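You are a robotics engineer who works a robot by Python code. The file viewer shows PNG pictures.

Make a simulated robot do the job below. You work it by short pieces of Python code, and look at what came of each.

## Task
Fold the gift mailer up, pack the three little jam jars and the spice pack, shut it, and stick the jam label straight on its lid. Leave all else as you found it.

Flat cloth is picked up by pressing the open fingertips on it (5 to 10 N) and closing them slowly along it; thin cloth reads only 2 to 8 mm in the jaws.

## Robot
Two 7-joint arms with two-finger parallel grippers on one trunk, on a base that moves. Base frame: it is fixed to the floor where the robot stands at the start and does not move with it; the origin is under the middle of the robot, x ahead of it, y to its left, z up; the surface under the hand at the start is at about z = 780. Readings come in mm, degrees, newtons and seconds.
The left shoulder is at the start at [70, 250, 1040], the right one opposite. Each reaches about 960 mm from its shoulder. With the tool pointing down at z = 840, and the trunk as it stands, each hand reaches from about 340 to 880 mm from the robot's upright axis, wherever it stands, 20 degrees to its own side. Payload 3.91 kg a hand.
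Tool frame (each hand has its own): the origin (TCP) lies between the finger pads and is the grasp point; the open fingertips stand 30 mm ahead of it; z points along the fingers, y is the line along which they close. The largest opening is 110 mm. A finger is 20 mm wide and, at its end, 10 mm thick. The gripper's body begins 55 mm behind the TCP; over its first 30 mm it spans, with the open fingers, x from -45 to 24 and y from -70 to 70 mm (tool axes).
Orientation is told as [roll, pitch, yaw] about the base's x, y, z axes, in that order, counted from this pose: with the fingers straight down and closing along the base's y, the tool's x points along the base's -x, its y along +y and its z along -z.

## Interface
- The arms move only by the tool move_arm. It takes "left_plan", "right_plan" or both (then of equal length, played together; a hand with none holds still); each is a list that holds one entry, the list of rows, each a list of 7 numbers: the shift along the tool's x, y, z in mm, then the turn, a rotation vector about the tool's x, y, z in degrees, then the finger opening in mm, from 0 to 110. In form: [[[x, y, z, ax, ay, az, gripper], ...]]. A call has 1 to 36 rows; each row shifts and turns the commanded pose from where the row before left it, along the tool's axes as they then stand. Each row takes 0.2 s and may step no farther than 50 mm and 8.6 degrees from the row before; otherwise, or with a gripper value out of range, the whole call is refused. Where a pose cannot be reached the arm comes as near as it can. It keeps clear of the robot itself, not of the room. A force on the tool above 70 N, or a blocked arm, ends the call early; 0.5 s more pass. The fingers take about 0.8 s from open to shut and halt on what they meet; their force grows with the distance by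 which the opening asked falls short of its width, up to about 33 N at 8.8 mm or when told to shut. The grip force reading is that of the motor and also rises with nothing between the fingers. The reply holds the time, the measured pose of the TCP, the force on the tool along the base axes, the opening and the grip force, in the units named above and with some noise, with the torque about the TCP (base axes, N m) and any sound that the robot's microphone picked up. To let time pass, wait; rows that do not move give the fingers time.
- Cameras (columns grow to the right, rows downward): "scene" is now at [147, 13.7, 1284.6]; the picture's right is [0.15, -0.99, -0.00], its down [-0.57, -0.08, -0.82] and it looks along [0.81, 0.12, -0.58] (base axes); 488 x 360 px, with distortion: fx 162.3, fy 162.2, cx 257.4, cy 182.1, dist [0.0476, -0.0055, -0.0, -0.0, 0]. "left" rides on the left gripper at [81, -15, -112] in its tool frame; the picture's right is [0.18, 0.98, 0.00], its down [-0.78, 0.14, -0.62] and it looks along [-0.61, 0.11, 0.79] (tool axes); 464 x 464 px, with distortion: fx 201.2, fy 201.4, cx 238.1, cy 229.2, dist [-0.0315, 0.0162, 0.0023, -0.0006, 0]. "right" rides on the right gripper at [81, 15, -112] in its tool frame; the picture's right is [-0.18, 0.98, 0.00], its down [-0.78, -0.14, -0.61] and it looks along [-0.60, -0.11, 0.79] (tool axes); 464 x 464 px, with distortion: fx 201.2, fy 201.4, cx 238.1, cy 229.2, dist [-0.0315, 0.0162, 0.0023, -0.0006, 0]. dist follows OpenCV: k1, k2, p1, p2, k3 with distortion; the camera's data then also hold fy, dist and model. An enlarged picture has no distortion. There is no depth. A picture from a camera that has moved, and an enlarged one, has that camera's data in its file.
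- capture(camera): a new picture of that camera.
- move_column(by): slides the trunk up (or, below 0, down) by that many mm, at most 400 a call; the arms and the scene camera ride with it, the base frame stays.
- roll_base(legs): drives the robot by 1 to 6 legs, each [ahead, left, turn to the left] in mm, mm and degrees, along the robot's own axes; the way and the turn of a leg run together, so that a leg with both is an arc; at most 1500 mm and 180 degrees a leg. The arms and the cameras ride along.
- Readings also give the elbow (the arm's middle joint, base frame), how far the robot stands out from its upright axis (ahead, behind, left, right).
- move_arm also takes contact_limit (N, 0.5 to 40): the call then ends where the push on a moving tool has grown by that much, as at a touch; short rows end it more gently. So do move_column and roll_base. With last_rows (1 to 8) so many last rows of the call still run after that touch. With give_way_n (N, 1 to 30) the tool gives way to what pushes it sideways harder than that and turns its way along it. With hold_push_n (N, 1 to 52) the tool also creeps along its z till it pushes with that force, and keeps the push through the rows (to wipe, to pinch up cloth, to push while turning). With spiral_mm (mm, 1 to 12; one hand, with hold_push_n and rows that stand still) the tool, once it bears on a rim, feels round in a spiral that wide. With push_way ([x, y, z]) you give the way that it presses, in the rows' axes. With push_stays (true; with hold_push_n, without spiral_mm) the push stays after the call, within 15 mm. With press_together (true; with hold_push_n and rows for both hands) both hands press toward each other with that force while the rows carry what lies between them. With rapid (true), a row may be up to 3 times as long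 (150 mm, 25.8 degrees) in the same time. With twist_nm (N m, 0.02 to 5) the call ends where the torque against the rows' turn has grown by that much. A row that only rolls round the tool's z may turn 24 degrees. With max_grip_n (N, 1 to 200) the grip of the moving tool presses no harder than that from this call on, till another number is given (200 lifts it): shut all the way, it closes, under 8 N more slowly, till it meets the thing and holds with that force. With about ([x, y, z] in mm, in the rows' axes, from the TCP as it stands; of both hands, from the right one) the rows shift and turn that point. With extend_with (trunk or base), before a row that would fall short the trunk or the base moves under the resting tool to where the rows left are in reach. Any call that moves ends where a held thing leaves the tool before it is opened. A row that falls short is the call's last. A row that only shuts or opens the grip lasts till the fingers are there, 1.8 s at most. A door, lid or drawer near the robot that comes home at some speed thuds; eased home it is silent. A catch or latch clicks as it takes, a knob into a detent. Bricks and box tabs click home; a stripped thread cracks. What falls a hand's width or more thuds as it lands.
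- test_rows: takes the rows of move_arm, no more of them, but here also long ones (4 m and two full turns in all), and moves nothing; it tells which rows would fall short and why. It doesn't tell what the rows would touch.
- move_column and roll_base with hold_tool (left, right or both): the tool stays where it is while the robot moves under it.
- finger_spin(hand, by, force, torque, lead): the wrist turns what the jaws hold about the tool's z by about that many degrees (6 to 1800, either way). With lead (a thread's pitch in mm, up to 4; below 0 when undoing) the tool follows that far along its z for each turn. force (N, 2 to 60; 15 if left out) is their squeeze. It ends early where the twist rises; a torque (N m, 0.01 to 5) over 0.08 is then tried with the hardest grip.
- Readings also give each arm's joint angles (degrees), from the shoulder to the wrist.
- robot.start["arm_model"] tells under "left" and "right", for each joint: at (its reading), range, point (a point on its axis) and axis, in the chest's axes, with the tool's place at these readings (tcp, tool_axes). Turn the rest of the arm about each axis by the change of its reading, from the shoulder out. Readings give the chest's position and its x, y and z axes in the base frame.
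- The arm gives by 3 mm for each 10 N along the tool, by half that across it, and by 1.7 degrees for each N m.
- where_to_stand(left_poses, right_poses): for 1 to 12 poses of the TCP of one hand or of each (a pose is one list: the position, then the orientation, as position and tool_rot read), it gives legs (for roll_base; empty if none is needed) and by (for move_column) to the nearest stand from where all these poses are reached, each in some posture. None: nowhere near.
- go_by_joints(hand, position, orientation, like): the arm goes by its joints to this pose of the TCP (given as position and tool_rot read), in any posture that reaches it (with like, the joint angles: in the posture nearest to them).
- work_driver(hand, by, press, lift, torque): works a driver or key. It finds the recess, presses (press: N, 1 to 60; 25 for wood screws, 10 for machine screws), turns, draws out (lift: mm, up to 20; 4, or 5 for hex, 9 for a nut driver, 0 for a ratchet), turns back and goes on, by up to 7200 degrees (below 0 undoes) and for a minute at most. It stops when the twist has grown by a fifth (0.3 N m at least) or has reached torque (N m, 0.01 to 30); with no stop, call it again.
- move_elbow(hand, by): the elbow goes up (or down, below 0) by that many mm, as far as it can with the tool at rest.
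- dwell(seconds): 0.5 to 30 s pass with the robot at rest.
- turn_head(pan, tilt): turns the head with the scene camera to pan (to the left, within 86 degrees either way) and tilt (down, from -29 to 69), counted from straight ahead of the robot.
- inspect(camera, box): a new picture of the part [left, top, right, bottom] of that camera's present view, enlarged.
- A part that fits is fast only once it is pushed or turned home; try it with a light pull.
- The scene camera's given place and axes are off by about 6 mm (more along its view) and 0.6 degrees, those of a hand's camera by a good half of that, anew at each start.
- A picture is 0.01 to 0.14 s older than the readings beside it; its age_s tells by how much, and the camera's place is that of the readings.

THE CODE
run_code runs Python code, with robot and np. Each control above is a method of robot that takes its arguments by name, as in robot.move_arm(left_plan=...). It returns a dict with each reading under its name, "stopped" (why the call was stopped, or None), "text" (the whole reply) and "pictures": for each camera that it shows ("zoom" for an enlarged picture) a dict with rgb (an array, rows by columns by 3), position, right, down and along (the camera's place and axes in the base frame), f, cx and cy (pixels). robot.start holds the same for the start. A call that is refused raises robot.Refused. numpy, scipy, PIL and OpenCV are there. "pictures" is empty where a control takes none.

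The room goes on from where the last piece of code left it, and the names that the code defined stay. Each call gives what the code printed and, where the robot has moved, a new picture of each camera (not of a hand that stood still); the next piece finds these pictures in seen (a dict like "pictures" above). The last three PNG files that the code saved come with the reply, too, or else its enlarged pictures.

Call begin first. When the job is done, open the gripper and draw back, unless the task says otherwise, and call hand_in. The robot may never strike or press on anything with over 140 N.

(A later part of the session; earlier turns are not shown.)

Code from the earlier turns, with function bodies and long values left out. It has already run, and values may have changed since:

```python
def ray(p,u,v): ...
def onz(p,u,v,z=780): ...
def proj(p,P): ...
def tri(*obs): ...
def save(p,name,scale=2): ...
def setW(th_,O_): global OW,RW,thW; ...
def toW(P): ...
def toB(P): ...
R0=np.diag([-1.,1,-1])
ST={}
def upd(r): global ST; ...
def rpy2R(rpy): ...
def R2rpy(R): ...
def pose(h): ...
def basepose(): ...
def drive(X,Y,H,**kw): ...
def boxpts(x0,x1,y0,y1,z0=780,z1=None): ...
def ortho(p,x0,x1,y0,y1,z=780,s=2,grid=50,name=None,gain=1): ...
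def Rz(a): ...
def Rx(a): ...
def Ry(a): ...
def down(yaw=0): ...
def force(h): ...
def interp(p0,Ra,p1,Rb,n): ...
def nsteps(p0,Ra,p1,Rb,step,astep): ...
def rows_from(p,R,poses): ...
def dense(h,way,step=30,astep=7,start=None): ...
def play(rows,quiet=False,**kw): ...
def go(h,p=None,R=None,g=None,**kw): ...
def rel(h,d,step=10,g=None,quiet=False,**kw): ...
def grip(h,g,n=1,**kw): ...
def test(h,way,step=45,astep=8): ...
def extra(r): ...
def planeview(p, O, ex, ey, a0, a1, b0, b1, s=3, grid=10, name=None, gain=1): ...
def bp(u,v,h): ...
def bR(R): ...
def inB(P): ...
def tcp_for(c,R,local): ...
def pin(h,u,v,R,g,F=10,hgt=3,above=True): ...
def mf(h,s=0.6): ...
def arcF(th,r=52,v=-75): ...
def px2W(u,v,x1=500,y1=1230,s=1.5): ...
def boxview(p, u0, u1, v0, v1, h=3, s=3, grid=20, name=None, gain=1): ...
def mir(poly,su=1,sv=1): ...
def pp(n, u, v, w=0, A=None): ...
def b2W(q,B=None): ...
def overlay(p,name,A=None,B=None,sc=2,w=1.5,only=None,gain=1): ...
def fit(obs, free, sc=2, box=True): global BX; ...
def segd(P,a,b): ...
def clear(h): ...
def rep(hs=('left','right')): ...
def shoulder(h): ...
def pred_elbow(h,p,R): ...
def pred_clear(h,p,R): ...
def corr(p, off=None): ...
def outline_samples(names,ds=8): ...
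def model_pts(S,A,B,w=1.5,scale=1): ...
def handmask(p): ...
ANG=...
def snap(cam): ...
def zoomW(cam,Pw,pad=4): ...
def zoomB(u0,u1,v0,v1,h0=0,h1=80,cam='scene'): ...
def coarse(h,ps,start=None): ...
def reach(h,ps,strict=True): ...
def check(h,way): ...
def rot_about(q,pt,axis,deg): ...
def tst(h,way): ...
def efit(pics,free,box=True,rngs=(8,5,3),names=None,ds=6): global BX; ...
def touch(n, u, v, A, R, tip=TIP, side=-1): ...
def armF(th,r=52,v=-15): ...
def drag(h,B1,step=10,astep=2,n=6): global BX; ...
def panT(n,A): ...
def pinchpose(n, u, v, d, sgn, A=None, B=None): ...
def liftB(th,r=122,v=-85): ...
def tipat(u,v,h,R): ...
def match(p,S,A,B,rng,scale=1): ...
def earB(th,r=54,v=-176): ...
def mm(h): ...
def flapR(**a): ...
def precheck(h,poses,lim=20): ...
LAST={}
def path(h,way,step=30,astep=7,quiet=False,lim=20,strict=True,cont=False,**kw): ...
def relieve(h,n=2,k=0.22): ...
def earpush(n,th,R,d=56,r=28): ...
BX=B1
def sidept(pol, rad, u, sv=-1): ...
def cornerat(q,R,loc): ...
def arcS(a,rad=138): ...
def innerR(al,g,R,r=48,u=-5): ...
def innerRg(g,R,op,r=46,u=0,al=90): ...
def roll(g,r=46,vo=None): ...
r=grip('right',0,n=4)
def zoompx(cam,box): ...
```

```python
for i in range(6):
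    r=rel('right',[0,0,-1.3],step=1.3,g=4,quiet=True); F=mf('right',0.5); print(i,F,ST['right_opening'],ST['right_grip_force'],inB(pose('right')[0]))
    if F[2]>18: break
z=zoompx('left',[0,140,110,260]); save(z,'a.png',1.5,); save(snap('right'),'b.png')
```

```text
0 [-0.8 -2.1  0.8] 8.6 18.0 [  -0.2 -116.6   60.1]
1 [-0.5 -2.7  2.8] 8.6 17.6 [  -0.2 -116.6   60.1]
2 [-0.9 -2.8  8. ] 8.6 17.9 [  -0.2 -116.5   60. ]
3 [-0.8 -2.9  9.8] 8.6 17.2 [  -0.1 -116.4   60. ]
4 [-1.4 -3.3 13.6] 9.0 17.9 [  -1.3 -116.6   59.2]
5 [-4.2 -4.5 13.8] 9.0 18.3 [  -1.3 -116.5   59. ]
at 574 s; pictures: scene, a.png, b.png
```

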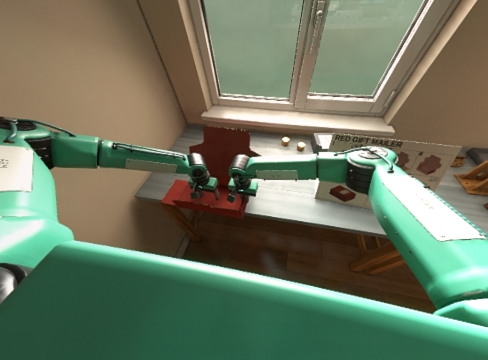

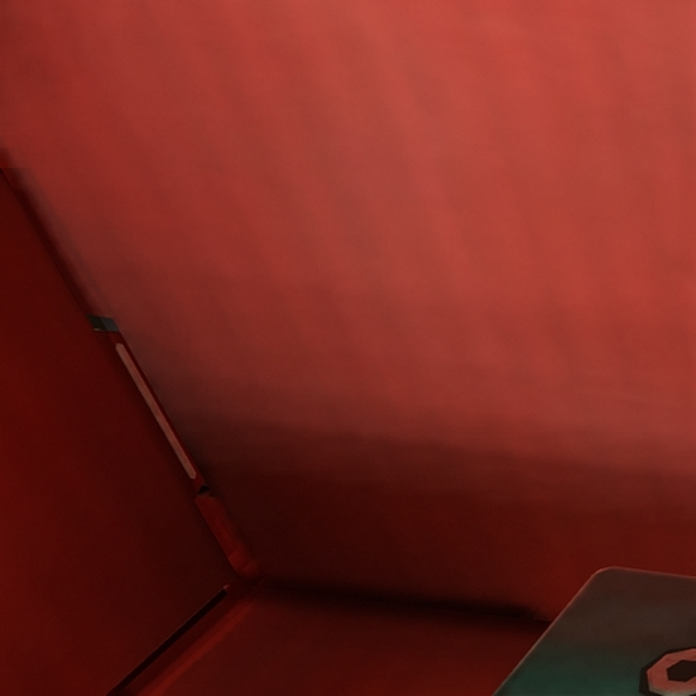

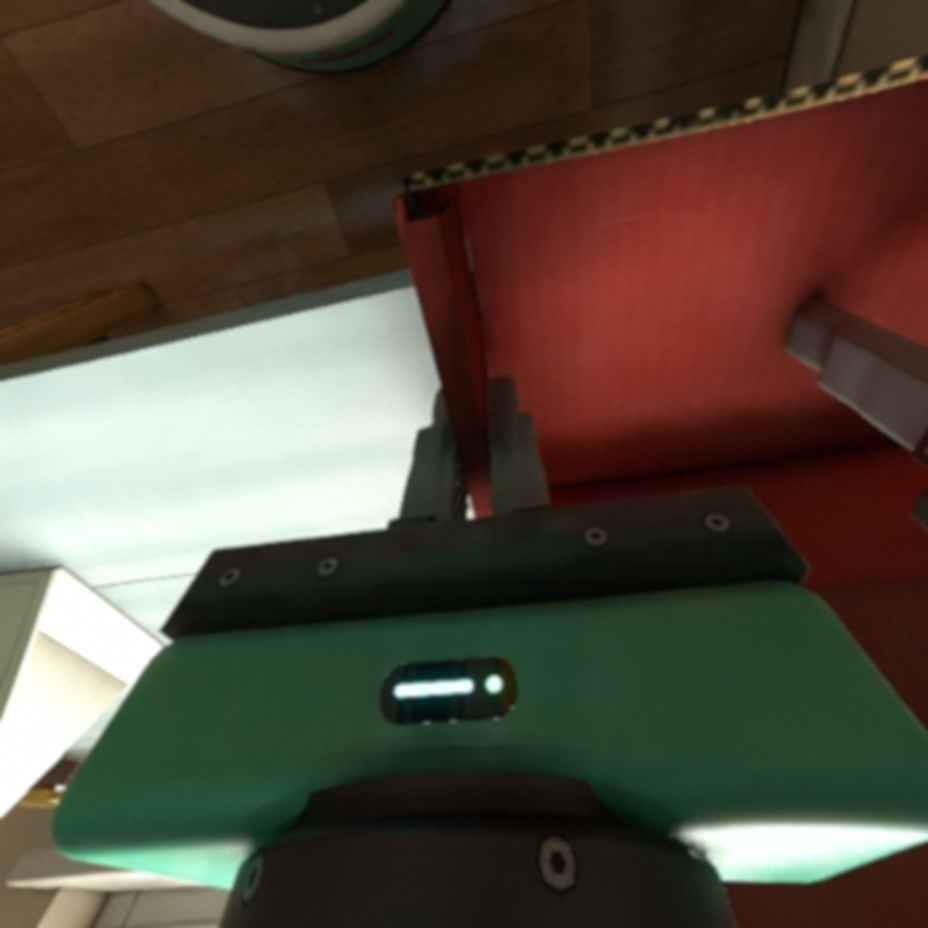

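```python
for i in range(3):
    r=rel('right',[0,0,-1.5],step=1.5,g=6,quiet=True); F=mf('right',0.5); print(i,F,ST['right_opening'],ST['right_grip_force'],inB(pose('right')[0]))
for g in (9,12,15,20,30):
    grip('right',g,n=2,quiet=True); print(g,mf('right',0.5),ST['right_opening'],ST['right_grip_force'],inB(pose('right')[0]))
z=zoompx('left',[0,140,110,260]); save(z,'a.png',1.5,); save(zoompx('right',[170,70,290,270]),'b.png')
```

```text
>> heard: click, click
0 [-1.2 -3.8 12.6] 9.0 10.6 [  -0.9 -115.8   56.2]
1 [-1.9 -3.  13.5] 9.0 11.1 [  -0.9 -115.8   56.1]
2 [-3.7 -5.4 12.6] 9.5 11.6 [   0.8 -116.2   53.2]
9 [ 2.5 -0.2  0.3] 8.9 32.7 [   1.2 -116.5   53.2]
12 [-0.1  0.2 -0. ] 12.2 0.1 [   0.6 -115.9   52.9]
15 [0.2 0.2 0. ] 15.5 0.1 [   0.6 -116.2   53.7]
20 [-0.2 -0.   0.4] 20.2 0.0 [   0.6 -115.8   53.5]
30 [-0.4 -0.2  0.3] 30.1 0.1 [   0.7 -116.3   53.2]
at 585 s; pictures: scene, right, a.png, b.png
```

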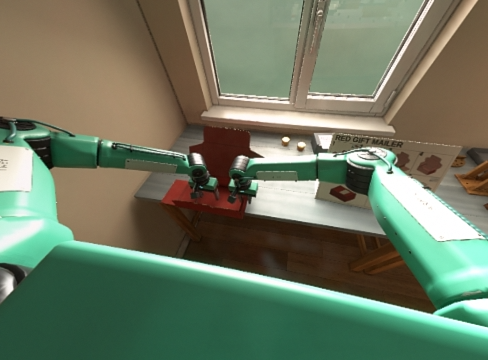

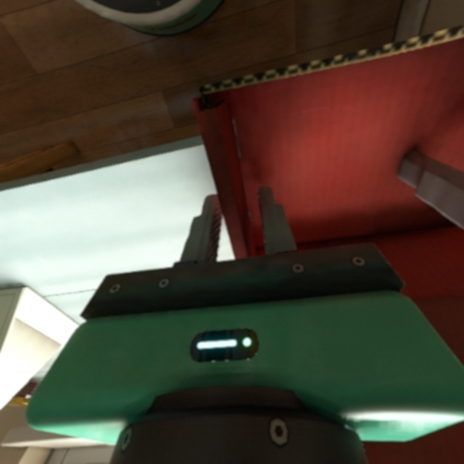

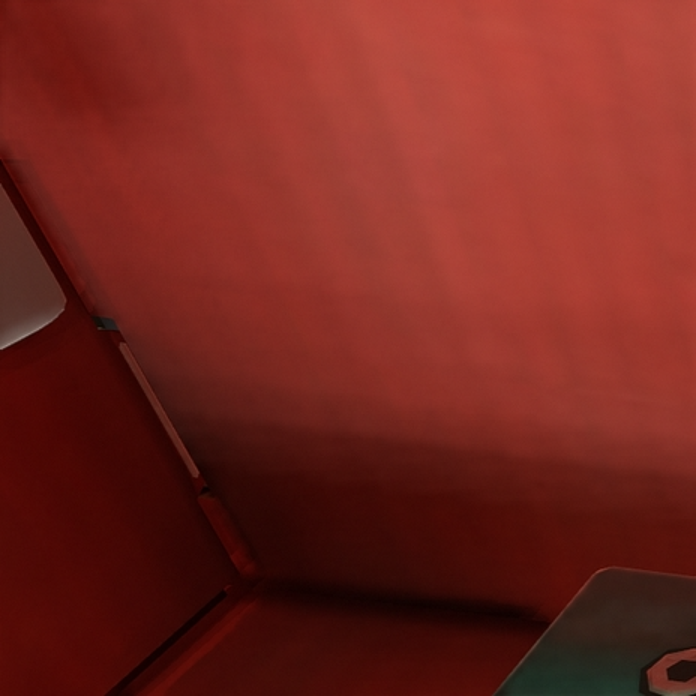

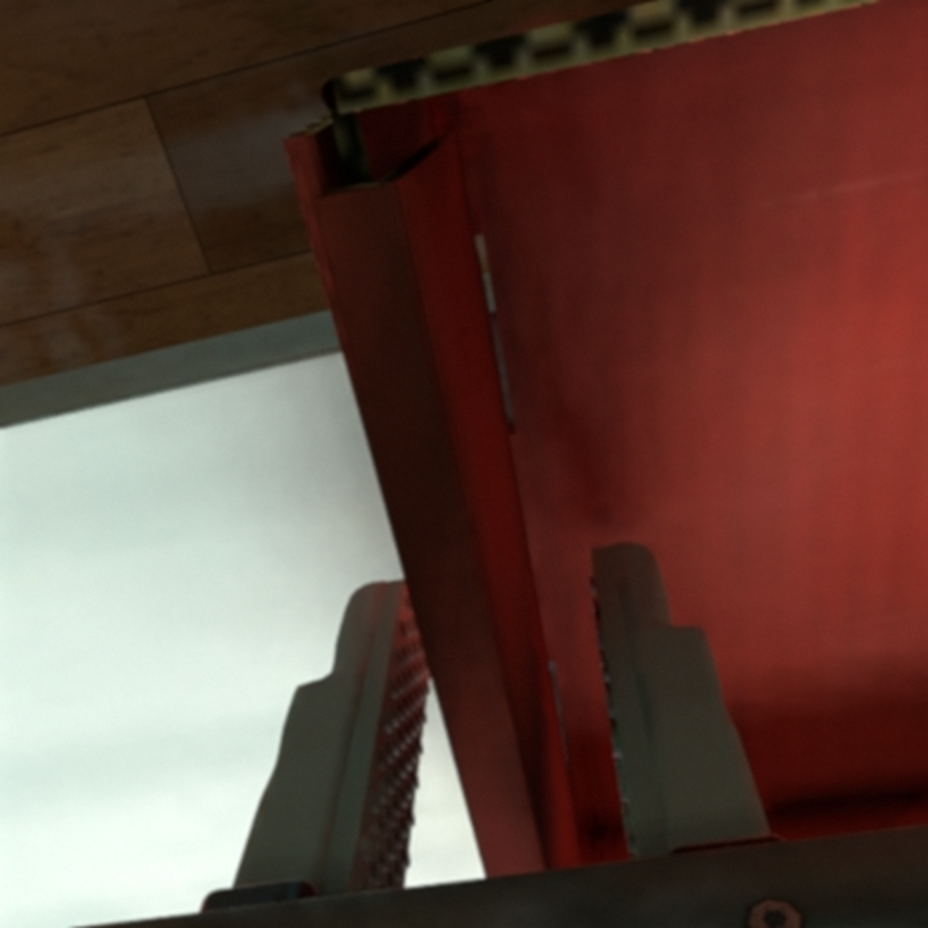

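```python
ANG.update(SR=90,PR=90,IR=90,EBR=90,EFR=90,B=89,F=89)
q=inB(pose('right')[0]); BX[1]-=0.5
grip('right',0); 
rel('left',[0,0,40],step=10,quiet=True)
path('left',[(bp(0,55,160),bR(R0)),([110,1030,1130],down(0))],lim=10)
drag('right',[26,790,2],step=12)
grip('right',30,quiet=True); rel('right',[0,0,90],step=15)
drive(-478,620,0); upd(robot.turn_head(pan=15,tilt=52)); rep()
z=zoomB(-120,200,-200,300,0,300); NOL=['IL','SL','L','T','DL','DR','EBL']
efit([z],['B','L','DR'],names=NOL,rngs=(10,6,4,3)); overlay(z,'a.png',w=0)
```

```text
right: p [ 22.5 871.7 833.1] rpy [-0.3 -0.5 -1.6] F [ 0.9 -1.   1. ] open 9.3 gf 33.2 elbow [ -22.  519. 1126.]
 left: p [ 109.7 1028.  1132.3] rpy [0.1 0.3 0. ] F [-1.5 -0.9 -1.2] open 70.1 gf 0.1 elbow [-166. 1281. 1333.]
  !!! clearance card/wall left (463, 61)
 right: p [ 30.5 673.  835.3] rpy [-0.2 -0.2  2.2] F [ 0.5 -0.8  0.3] open 9.3 gf 32.8 elbow [ -43.  334. 1156.]
 right: p [ 30.9 672.5 925.1] rpy [-0.3 -0.1  2.2] F [ 0.2 -0.6  0.1] open 30.3 gf 0.0 elbow [ -40.  322. 1206.]
drive None [-474.4  614.8    0. ] [644.0, 290.0, 634.0, 481.0]
 left: p [ 110.1  918.  1131.8] rpy [-0.1  0.3  0.3] F [-0.7 -0.2 -0.4] open 70.1 gf 0.2 elbow [-166. 1169. 1330.]
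 right: p [ 31.2 562.9 924.7] rpy [-0.3 -0.1  2.3] F [-0.4 -0.2  0.2] open 30.3 gf 0.0 elbow [ -42.  210. 1205.]
efit n [131] res 0.3 BX [ 26.  790.7   2. ] {'B': 86.6, 'L': -30.0, 'DR': 0.2}
at 600 s; pictures: scene, right, left, a.png
```

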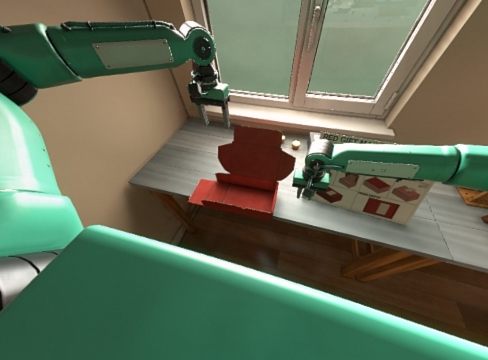

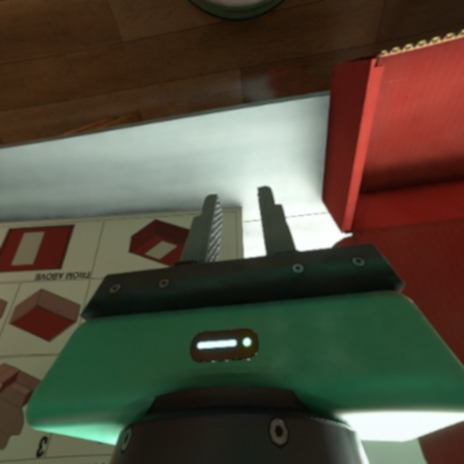

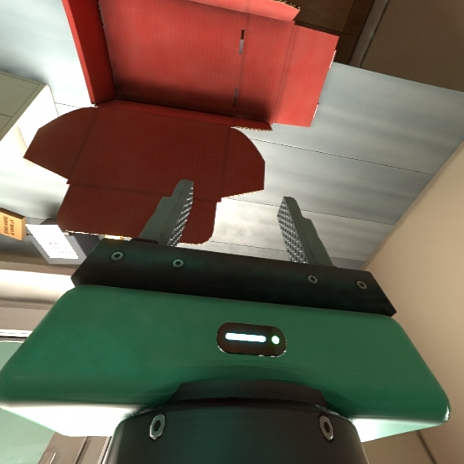

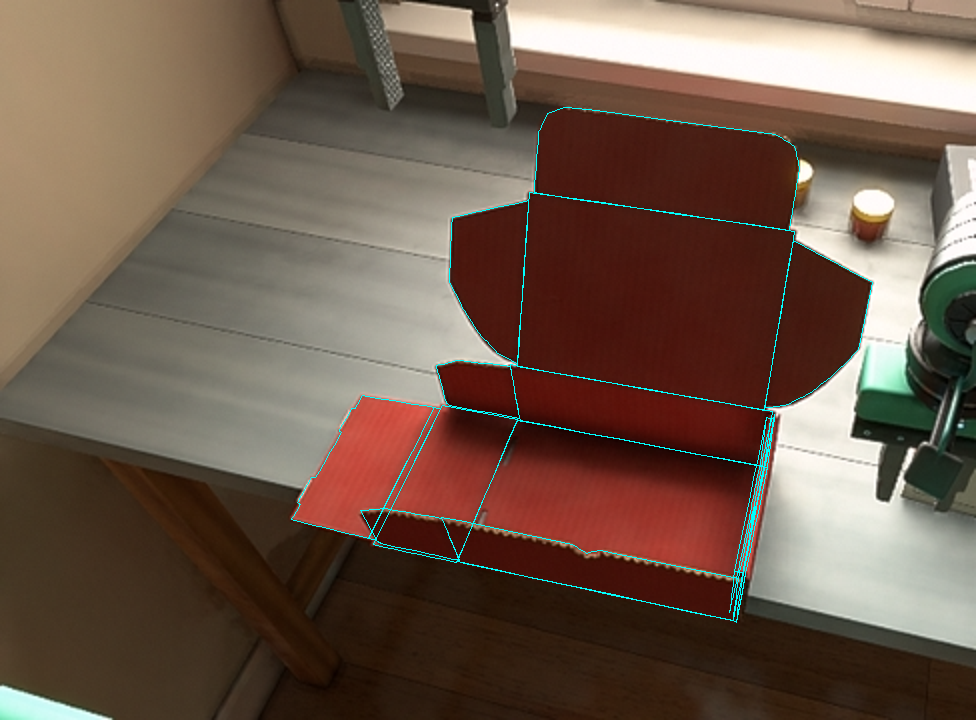

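```python
path('right',[(bp(0,-150,190),bR(R0),70),(bp(0,-56,160),bR(R0))],quiet=True)
pin('right',0,-56,R0,70,F=28)
Re=bR(Rz(5)@Rx(-46)@R0); Rs=Rz(5)@Rx(-35)@R0
p1=earpush('EBL',-12,Re,r=32)[0]
way=[(bp(40,240,300),bR(Rx(-15)@R0),0),tipat(85,212,130,Rs),tipat(100,202,45,Rs),(p1,Re)]
check('left',way+[earpush('EBL',t,Re) for t in range(0,125,10)])
path('left',way[:2],step=20); path('left',way[2:],step=10,contact_limit=4)
path('left',[earpush('EBL',t,Re,r=32) for t in list(range(0,121,10))+[126]],step=6,quiet=True,cont=True); print(mf('left'))
path('left',[earpush('EBL',t,Re,r=32) for t in (115,100,90,80,70)],step=6,quiet=True,cont=True)
p,R=pose('left'); path('left',[(p+Rz(BX[2])@[-5,35,30],R),tipat(0,225,110,Rs)],step=15,quiet=True)
ANG['EBL']=88
z=zoomB(-120,120,0,290,0,120); overlay(z,'b.png',w=0); overlay(snap('left'),'c.png',w=0)
```

```text
>> stopped in row 4 (right hand): the force on the tool changed by as much as was asked; the commanded pose now lies on the row's line, as far along as the tool got
  STOP: stopped in row 4 (right hand): the force on the tool changed by as much as was asked; the commanded pose now lies on the row's line, as far along as the tool got
 right: p [ 28.3 732.  813.7] rpy [-0.1 -0.1  1.8] F [-3.5 -4.7 28.6] open 69.9 gf 0.0 elbow [ -21.  386. 1130.]
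left card 364 wall 98 reach 625 ok
 left: p [ 104.  1021.5  934.2] rpy [-34.7  -0.1   7. ] F [-0.7 -0.1  0.1] open 0.0 gf 22.5 elbow [-243. 1231. 1221.]
 left: p [117.6 984.3 838.9] rpy [-46.1  -0.2   6.9] F [ 0.8  0.2 -0.1] open 0.0 gf 22.5 elbow [-207. 1205. 1164.]
[-0.5  0.8  1. ]
at 627 s; pictures: scene, right, left, b.png, c.png
```

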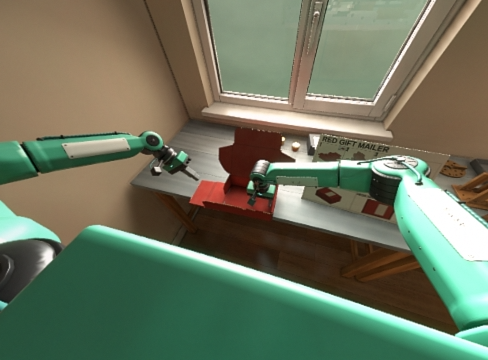

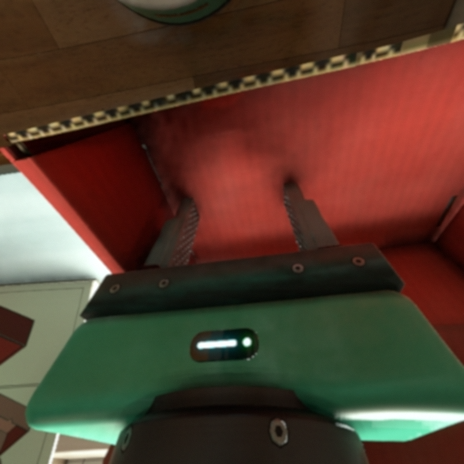

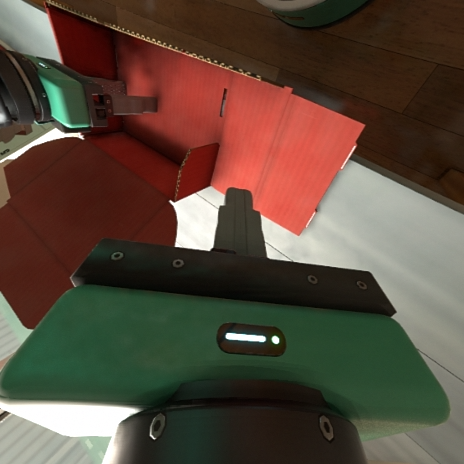

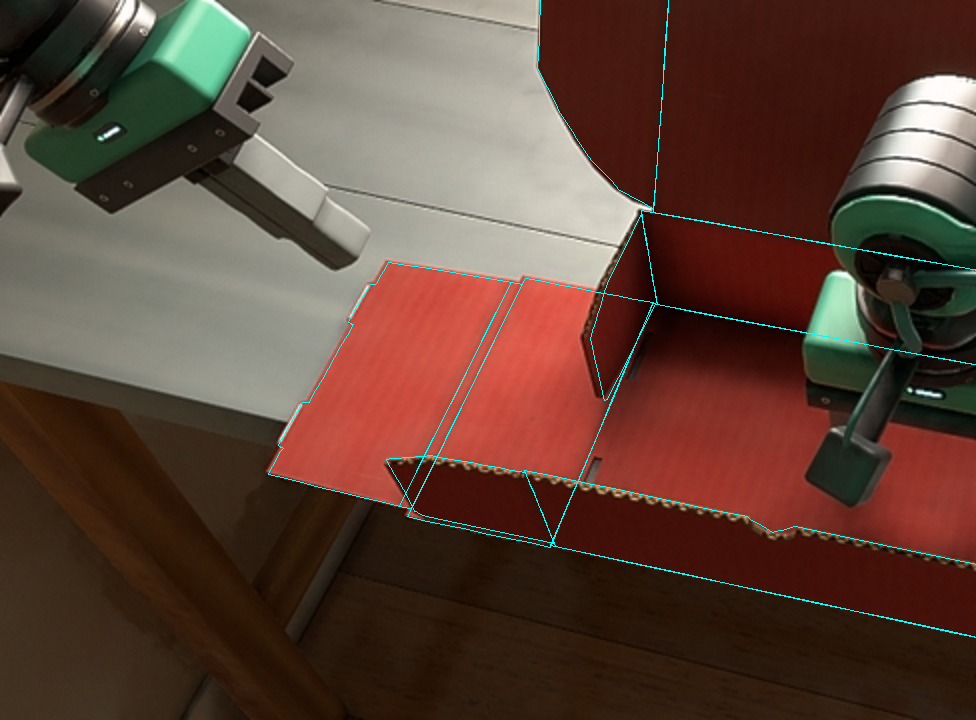

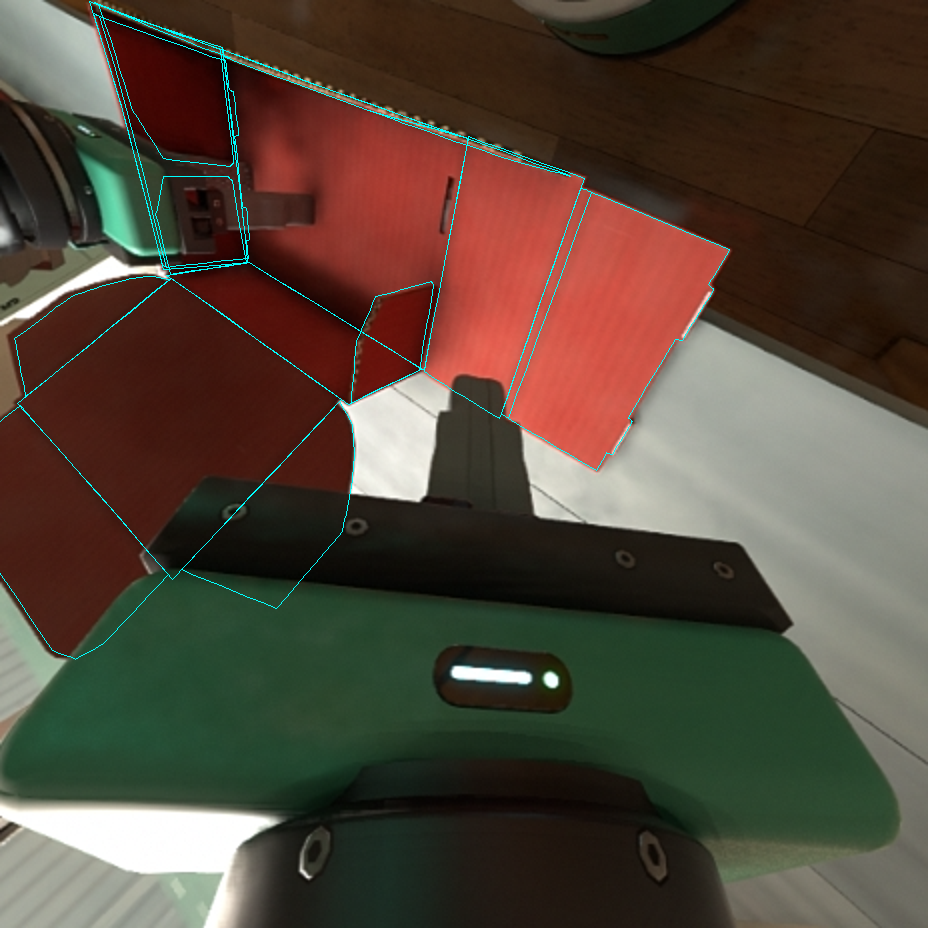

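```python
Rg=bR(Rx(-46)@R0); Rs=Rx(-35)@R0
path('left',[tipat(-100,215,110,Rs),tipat(-100,200,45,Rs),earpush('EFL',-12,Rg,r=32)],step=12,quiet=True)
path('left',[earpush('EFL',t,Rg,r=32) for t in list(range(0,121,10))+[126]],step=6,quiet=True,cont=True); print(mf('left'))
path('left',[earpush('EFL',t,Rg,r=32) for t in (115,100,90,80,70)],step=6,quiet=True,cont=True)
p,R=pose('left'); path('left',[(p+Rz(BX[2])@[0,35,30],R),tipat(-10,225,130,Rs)],step=12,quiet=True)
ANG['EFL']=88
z=zoomB(-120,200,-200,300,0,300); pl=snap('left'); NOL=['IL','SL','L','T','DL','DR']
efit([z,pl],['B','L'],names=NOL,rngs=(6,4,3))
z=zoomB(-120,120,0,290,0,120); overlay(z,'b.png',w=0); overlay(pl,'c.png',w=0)
```

```text
[ 0.5  0.4 -0.6]
efit n [99, 88] res 0.47 BX [ 25.7 791.7   1.7] {'B': 85.8, 'L': -28.3}
at 644 s; pictures: scene, left, b.png, c.png
```

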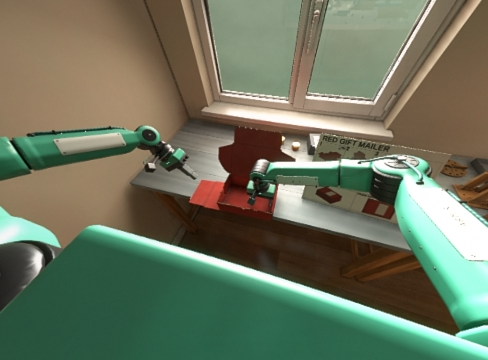

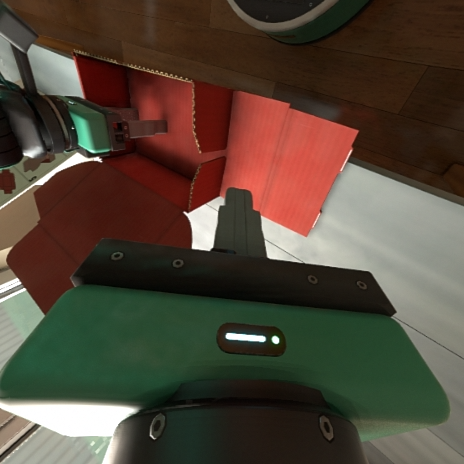

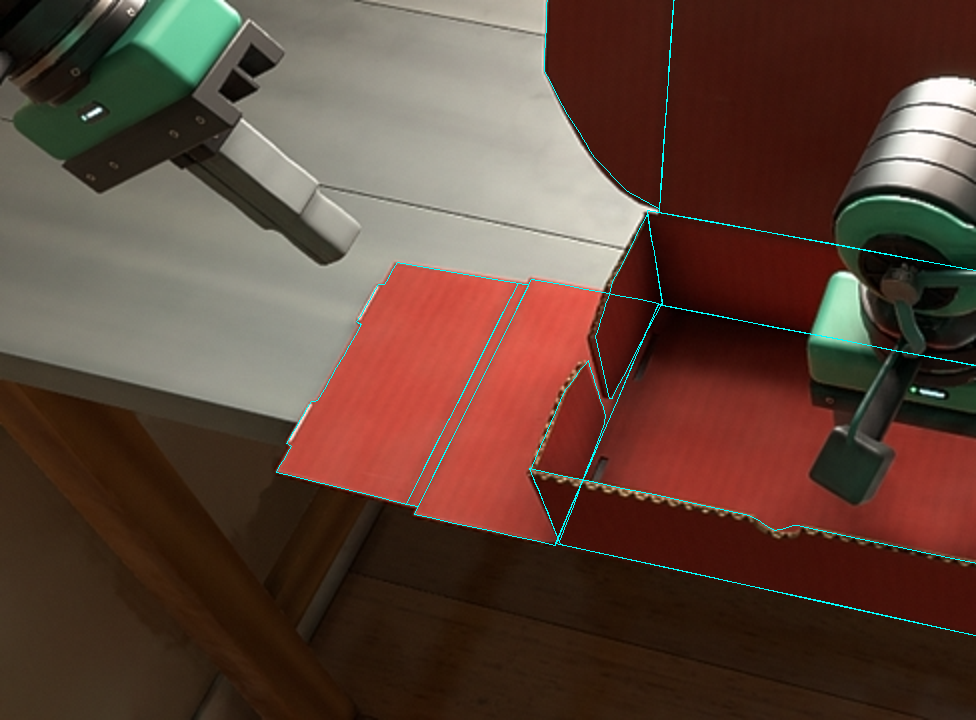

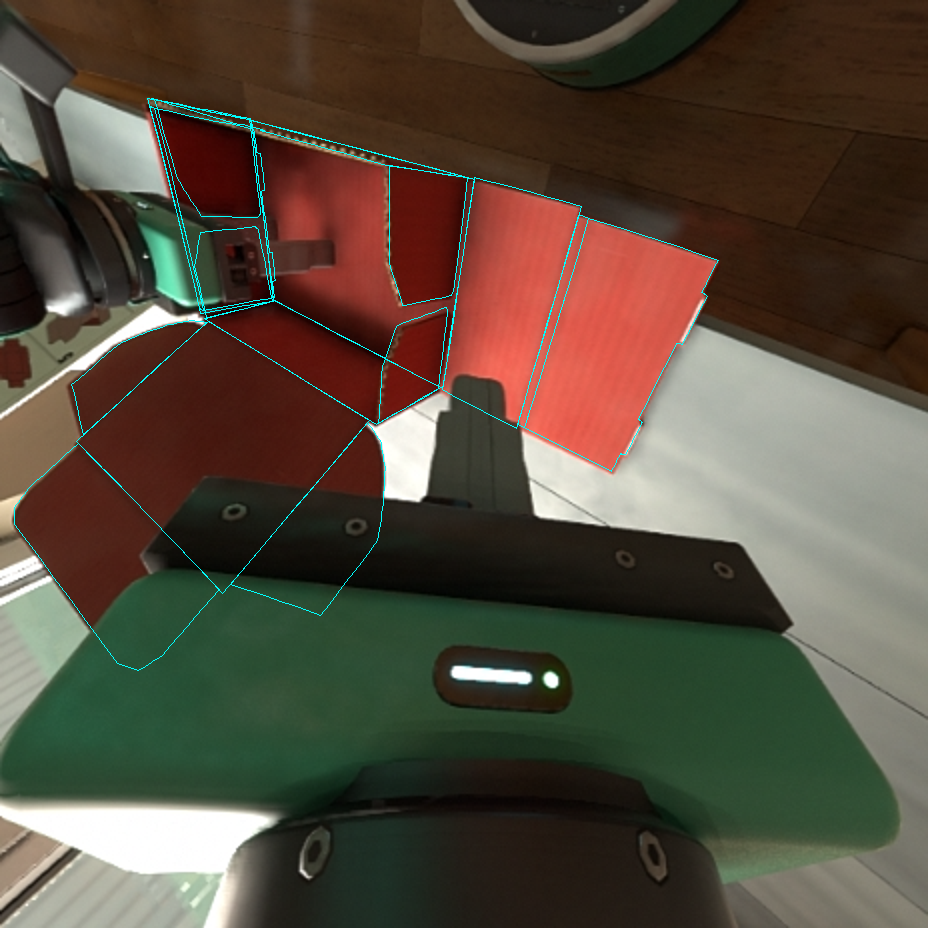

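```python
Rs=Rx(-40)@R0; UP=[0,-9,30]
way=[cornerat((-63,300,110),Rs,UP),cornerat((-63,292,-21),Rs,UP),cornerat((-63,258,-23),Rs,UP)]
def arcS(a,rad=138): return cornerat(sidept(a,rad,-63+min(max(a-15,0),55),sv=1),Rs,UP)
check('left',way+[arcS(a) for a in range(-5,100,5)])
path('left',way[:1],quiet=True); r=path('left',way[1:2],step=12,contact_limit=4)
assert not r['stopped']
path('left',way[2:],step=6,cont=True)
for a_ in ([-5,0,5,10,15,20],[25,30,35,40,45],[50,55,60,65,70]):
    path('left',[arcS(a,np.interp(a,[20,70],[138,130])) for a in a_],step=7,quiet=True,cont=True); print(a_[-1],mf('left'))
save(snap('left'),'a.png'); z=zoomB(-120,120,0,330,0,170); overlay(z,'b.png',w=0,A=dict(ANG,SL=62,PL=12,IL=12))
```

```text
left card 398 wall 77 reach 594 ok
 left: p [ -49.1 1107.1  776.3] rpy [-40.4  -0.1   1.7] F [-0.3  0.5 -0.9] open 0.0 gf 22.2 elbow [-311. 1254. 1188.]
 left: p [ -47.3 1073.4  776. ] rpy [-40.4  -0.2   1.7] F [-1.1  3.3  0.6] open 0.0 gf 22.4 elbow [-303. 1253. 1189.]
20 [-2.5  0.1 -1. ]
45 [-0.6  1.   0.3]
70 [-0.5  0.9 -0.7]
at 662 s; pictures: scene, left, a.png, b.png
```

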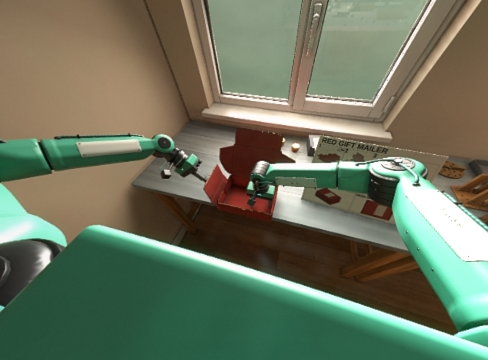

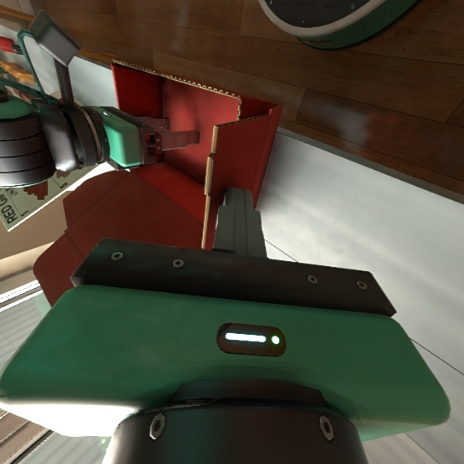

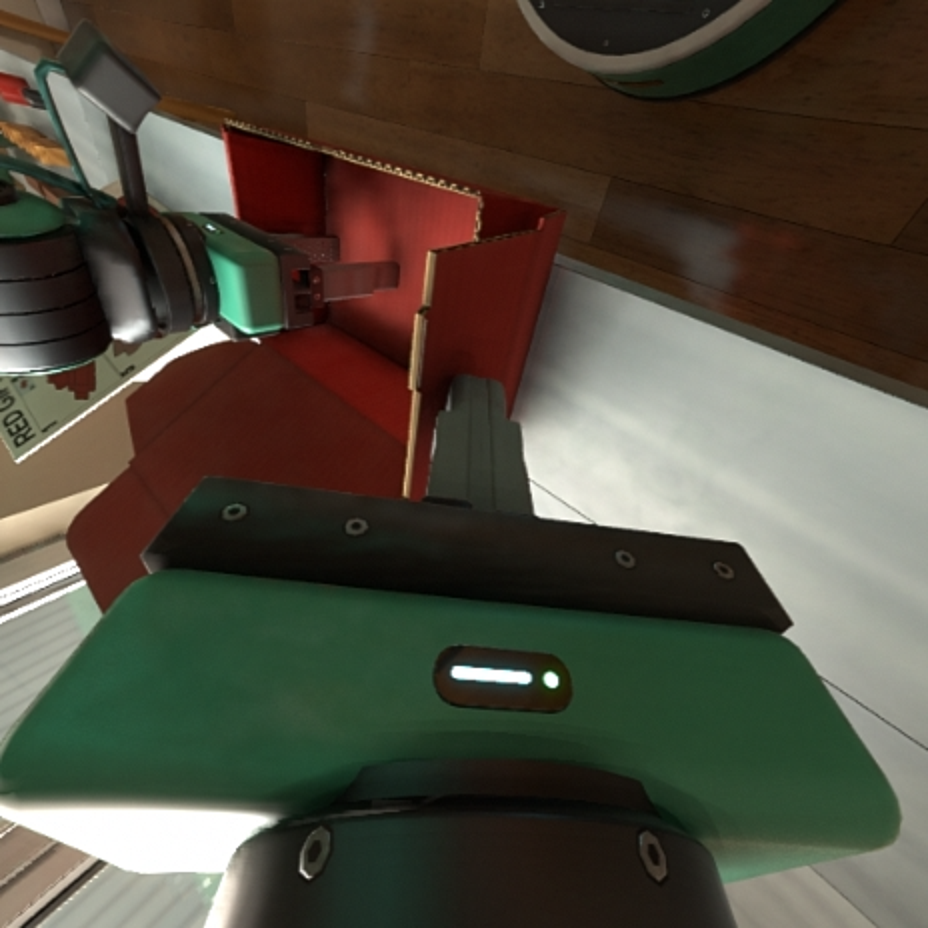

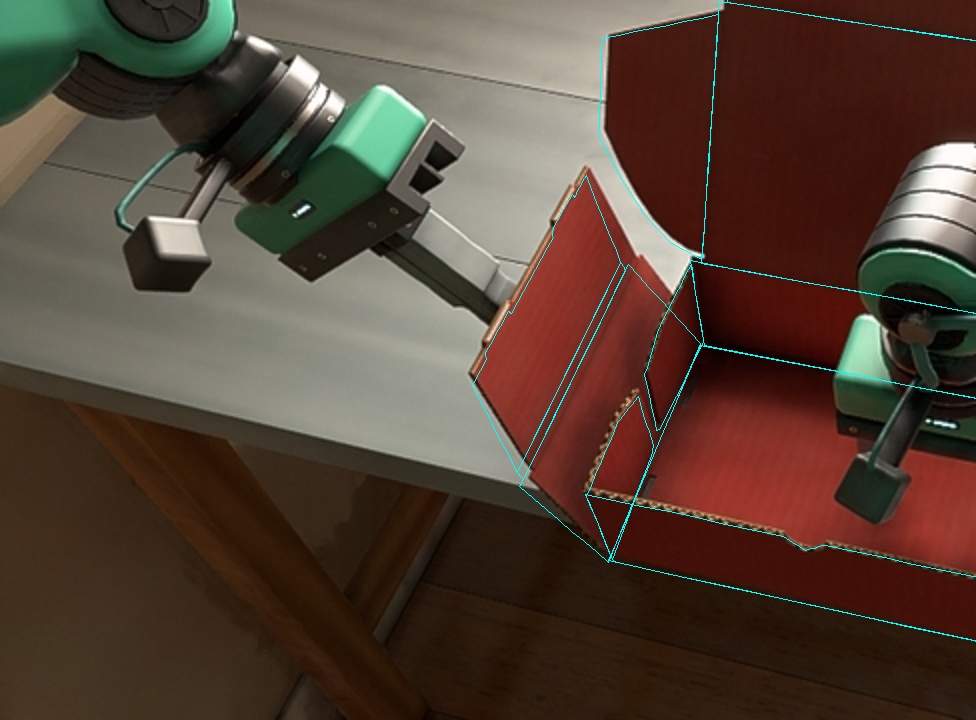

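```python
def innerLg(g,R,op,r=46,u=0,al=90):
    tip=np.array([[x,y,30.] for x in(-9,9) for y in ((-op/2-1,-op/2-9) if op>0 else (-9,9))])
    return (touch('IL',u,200.7+r,dict(ANG,SL=al,PL=g/2,IL=g/2),bR(R),tip=tip),bR(R),op)
path('left',[innerLg(24,Rs,0,48,-5,a) for a in (68,75,82,90)],step=6,quiet=True,cont=True); print(mf('left'))
path('left',[innerLg(g,Rs,0,48,-3) for g in (35,45,55,65)],step=5,quiet=True,cont=True); print(mf('left'))
path('left',[innerLg(70,Rx(-t)@R0,0) for t in (35,25,15,5,0)],step=5,astep=4,cont=True); print(mf('left'))
path('left',[innerLg(72,R0,op) for op in range(4,80,6)],step=5,cont=True); print(mf('left'))
ANG.update(SL=88,PL=38,IL=38)
pl=snap('left'); z=zoomB(-120,120,-130,230,0,170); overlay(z,'b.png',w=-1.5); overlay(pl,'a.png',w=-1.5,only=['SL','PL','IL','F','base','B'])
```

```text
[ 0.4  2.2 -0.5]
[-0.7  2.2  0.7]
 left: p [ 20.9 871.3 913.9] rpy [-0.5 -0.1  1.7] F [-0.5 -0.9  1.9] open 0.0 gf 22.2 elbow [-142. 1162. 1272.]
[-0.6 -0.8  2.2]
 left: p [ 19.8 906.5 912.6] rpy [-0.5  0.1  1.6] F [-0.9 -1.1  1.5] open 76.2 gf 0.0 elbow [-161. 1182. 1272.]
[-0.7 -0.5  2. ]
at 676 s; pictures: scene, left, b.png, a.png
```

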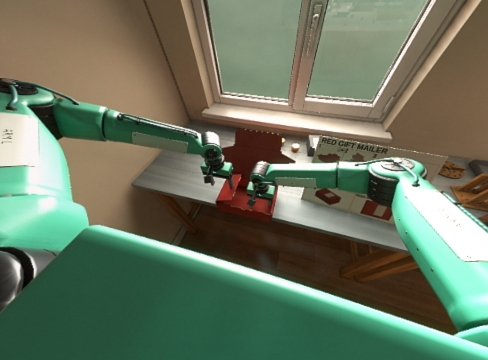

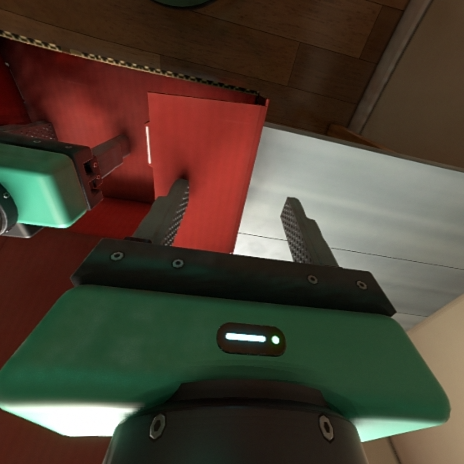

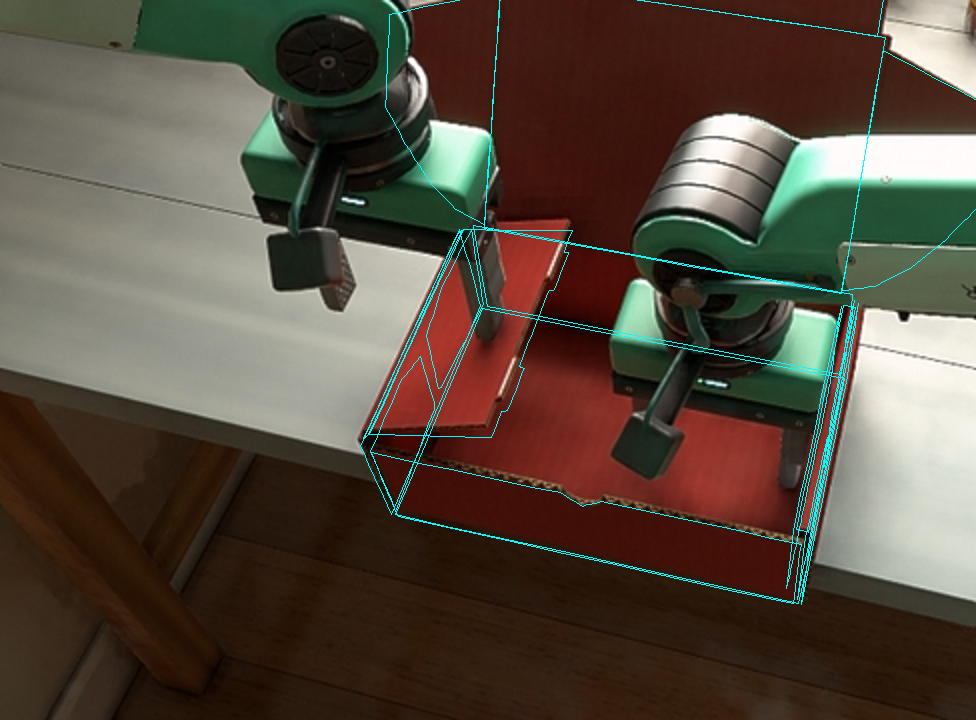

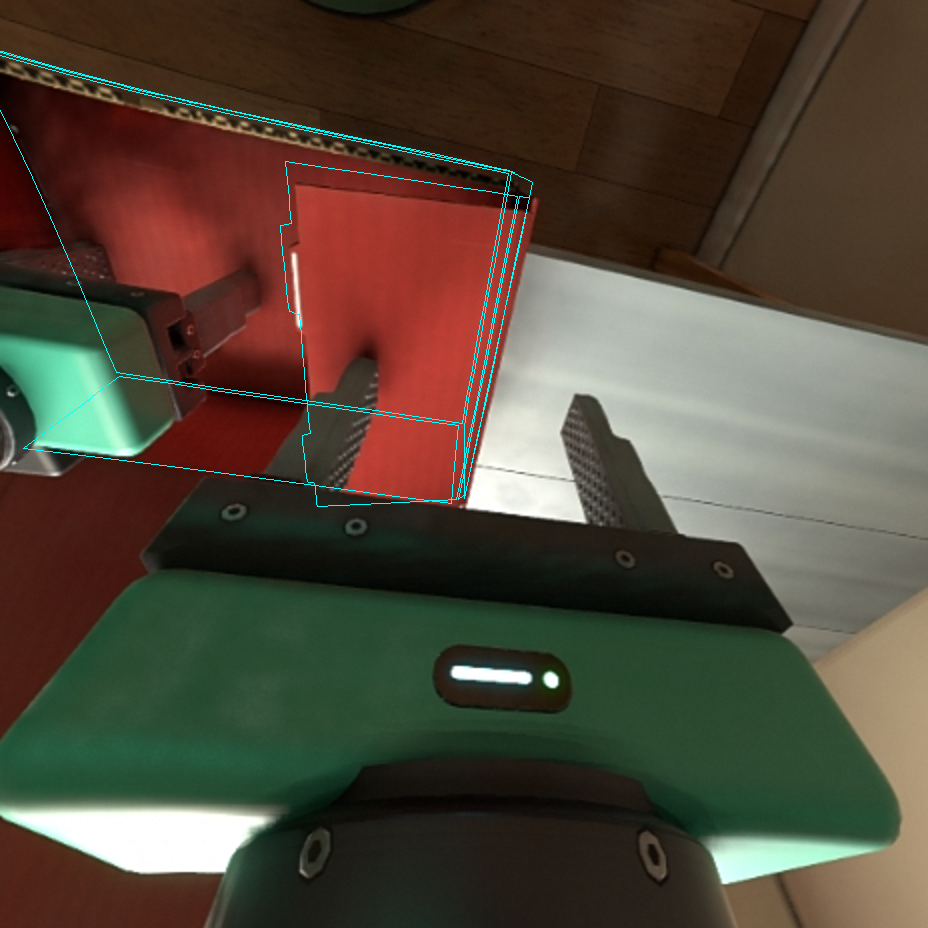

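```python
BX=[28.0,791.3,0.7]
def rollL(g,r=46,vo=None):
    P,R,_=innerLg(g,R0,60,r=r); vi=inB(P)[1]-30
    if vo is None: vo=np.interp(g,[72,100,115,125,160],[154,142,128,124,122])
    op=max(vo-vi,0); q=inB(P); q[1]=(vi+vo)/2
    return (b2W(q),R,float(op))
r=path('left',[rollL(g) for g in range(76,117,4)],step=5,cont=True,contact_limit=10); print(mf('left')); assert not r['stopped']
r=path('left',[rollL(g) for g in range(120,141,4)],step=5,cont=True,contact_limit=10); print(mf('left')); assert not r['stopped']
r=path('left',[rollL(g,r=np.interp(g,[140,160],[46,54])) for g in range(143,165,3)],step=4,cont=True,contact_limit=12); print(mf('left')); assert not r['stopped']
h0=inB(LAST['left'][0])[2]; print(h0)
for op,dh in ((19,0),(16,0.7),(13,1.5),(10,2.2),(7,2.8)):
    r=path('left',[(bp(0,121-max(op,9)/2,h0+dh),bR(R0),op)]*2,step=2,cont=True,quiet=True); print(op,mf('left',0.5),ST['left_opening'],ST['left_grip_force'],inB(pose('left')[0]))
save(snap('left'),'c.png'); save(zoompx('right',[354,140,464,260]),'a.png',1.5)
```

```text
left: p [ 26.  888.7 874.8] rpy [-0.7  0.1  0.8] F [-0.1 -1.   2.1] open 54.6 gf 0.1 elbow [-142. 1167. 1251.]
[ 0.3 -0.3  2. ]
  >> stopped in row 4 (left hand): the force on the tool changed by as much as was asked; the commanded pose now lies on the row's line, as far along as the tool got
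  STOP: stopped in row 4 (left hand): the force on the tool changed by as much as was asked; the commanded pose now lies on the row's line, as far along as the tool got
 left: p [ 23.5 890.6 869.1] rpy [-0.4  0.   0.9] F [ 0.   3.1 -1.3] open 45.5 gf 3.1 elbow [-141. 1165. 1248.]
[0.2 5.  0.1]
Traceback (most recent call last):
  File "code82", line 9, in <module>
    r=path('left',[rollL(g) for g in range(120,141,4)],step=5,cont=True,contact_limit=10); print(mf('left')); assert not r['stopped']
                                                                                                                     ^^^^^^^^^^^^^^^^
AssertionError
at 681 s; pictures: scene, left
```

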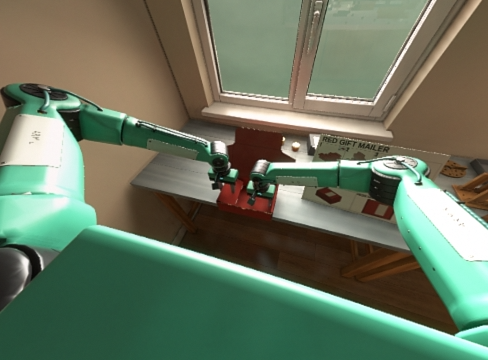

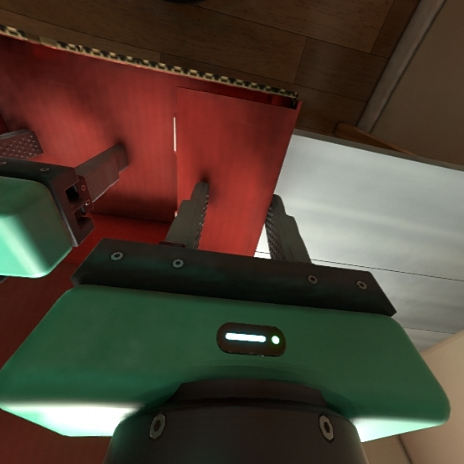

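```python
BX[1]+=1.5
r=path('left',[rollL(g,vo=124) for g in range(128,141,3)],step=3); print(mf('left'))
r=path('left',[rollL(g,r=np.interp(g,[140,160],[46,54]),vo=123) for g in range(143,165,2)],step=3,cont=True); print(mf('left'))
h0=inB(LAST['left'][0])[2]; print(h0)
for op,dh in ((19,0),(16,0.7),(13,1.5),(10,2.2),(7,2.8)):
    r=path('left',[(bp(0,120.5-max(op,9)/2,h0+dh),bR(R0),op)]*2,step=2,cont=True,quiet=True); print(op,mf('left',0.5),ST['left_opening'],ST['left_grip_force'],inB(pose('left')[0]))
save(snap('left'),'c.png'); save(zoompx('right',[354,140,464,260]),'a.png',1.5)
```

```text
left: p [ 27.7 892.2 856.8] rpy [-0.4  0.2  0.5] F [ 2.  -1.3  2.1] open 41.0 gf 0.4 elbow [-140. 1165. 1236.]
[ 0.8 -0.6  3. ]
 left: p [ 28.4 900.5 838.9] rpy [0.  0.  0.5] F [-0.2 -0.6  3.8] open 25.9 gf 1.5 elbow [-138. 1164. 1227.]
[ 0. -1.  2.]
56.85902500434668
19 [-0.1 -0.1  1.3] 23.5 16.1 [ -0.1 108.6  58.2]
16 [ 1.1 -0.4  2.1] 21.4 20.1 [  1.  111.   58.7]
13 [-2.  -3.   1.3] 18.7 19.7 [  0.7 112.2  60.4]
10 [-1.8 -3.9  1.1] 15.0 16.8 [  1.6 113.6  60.5]
7 [-3.   0.   4.5] 10.6 10.9 [  0.6 116.   60.3]
at 692 s; pictures: scene, left, c.png, a.png
```

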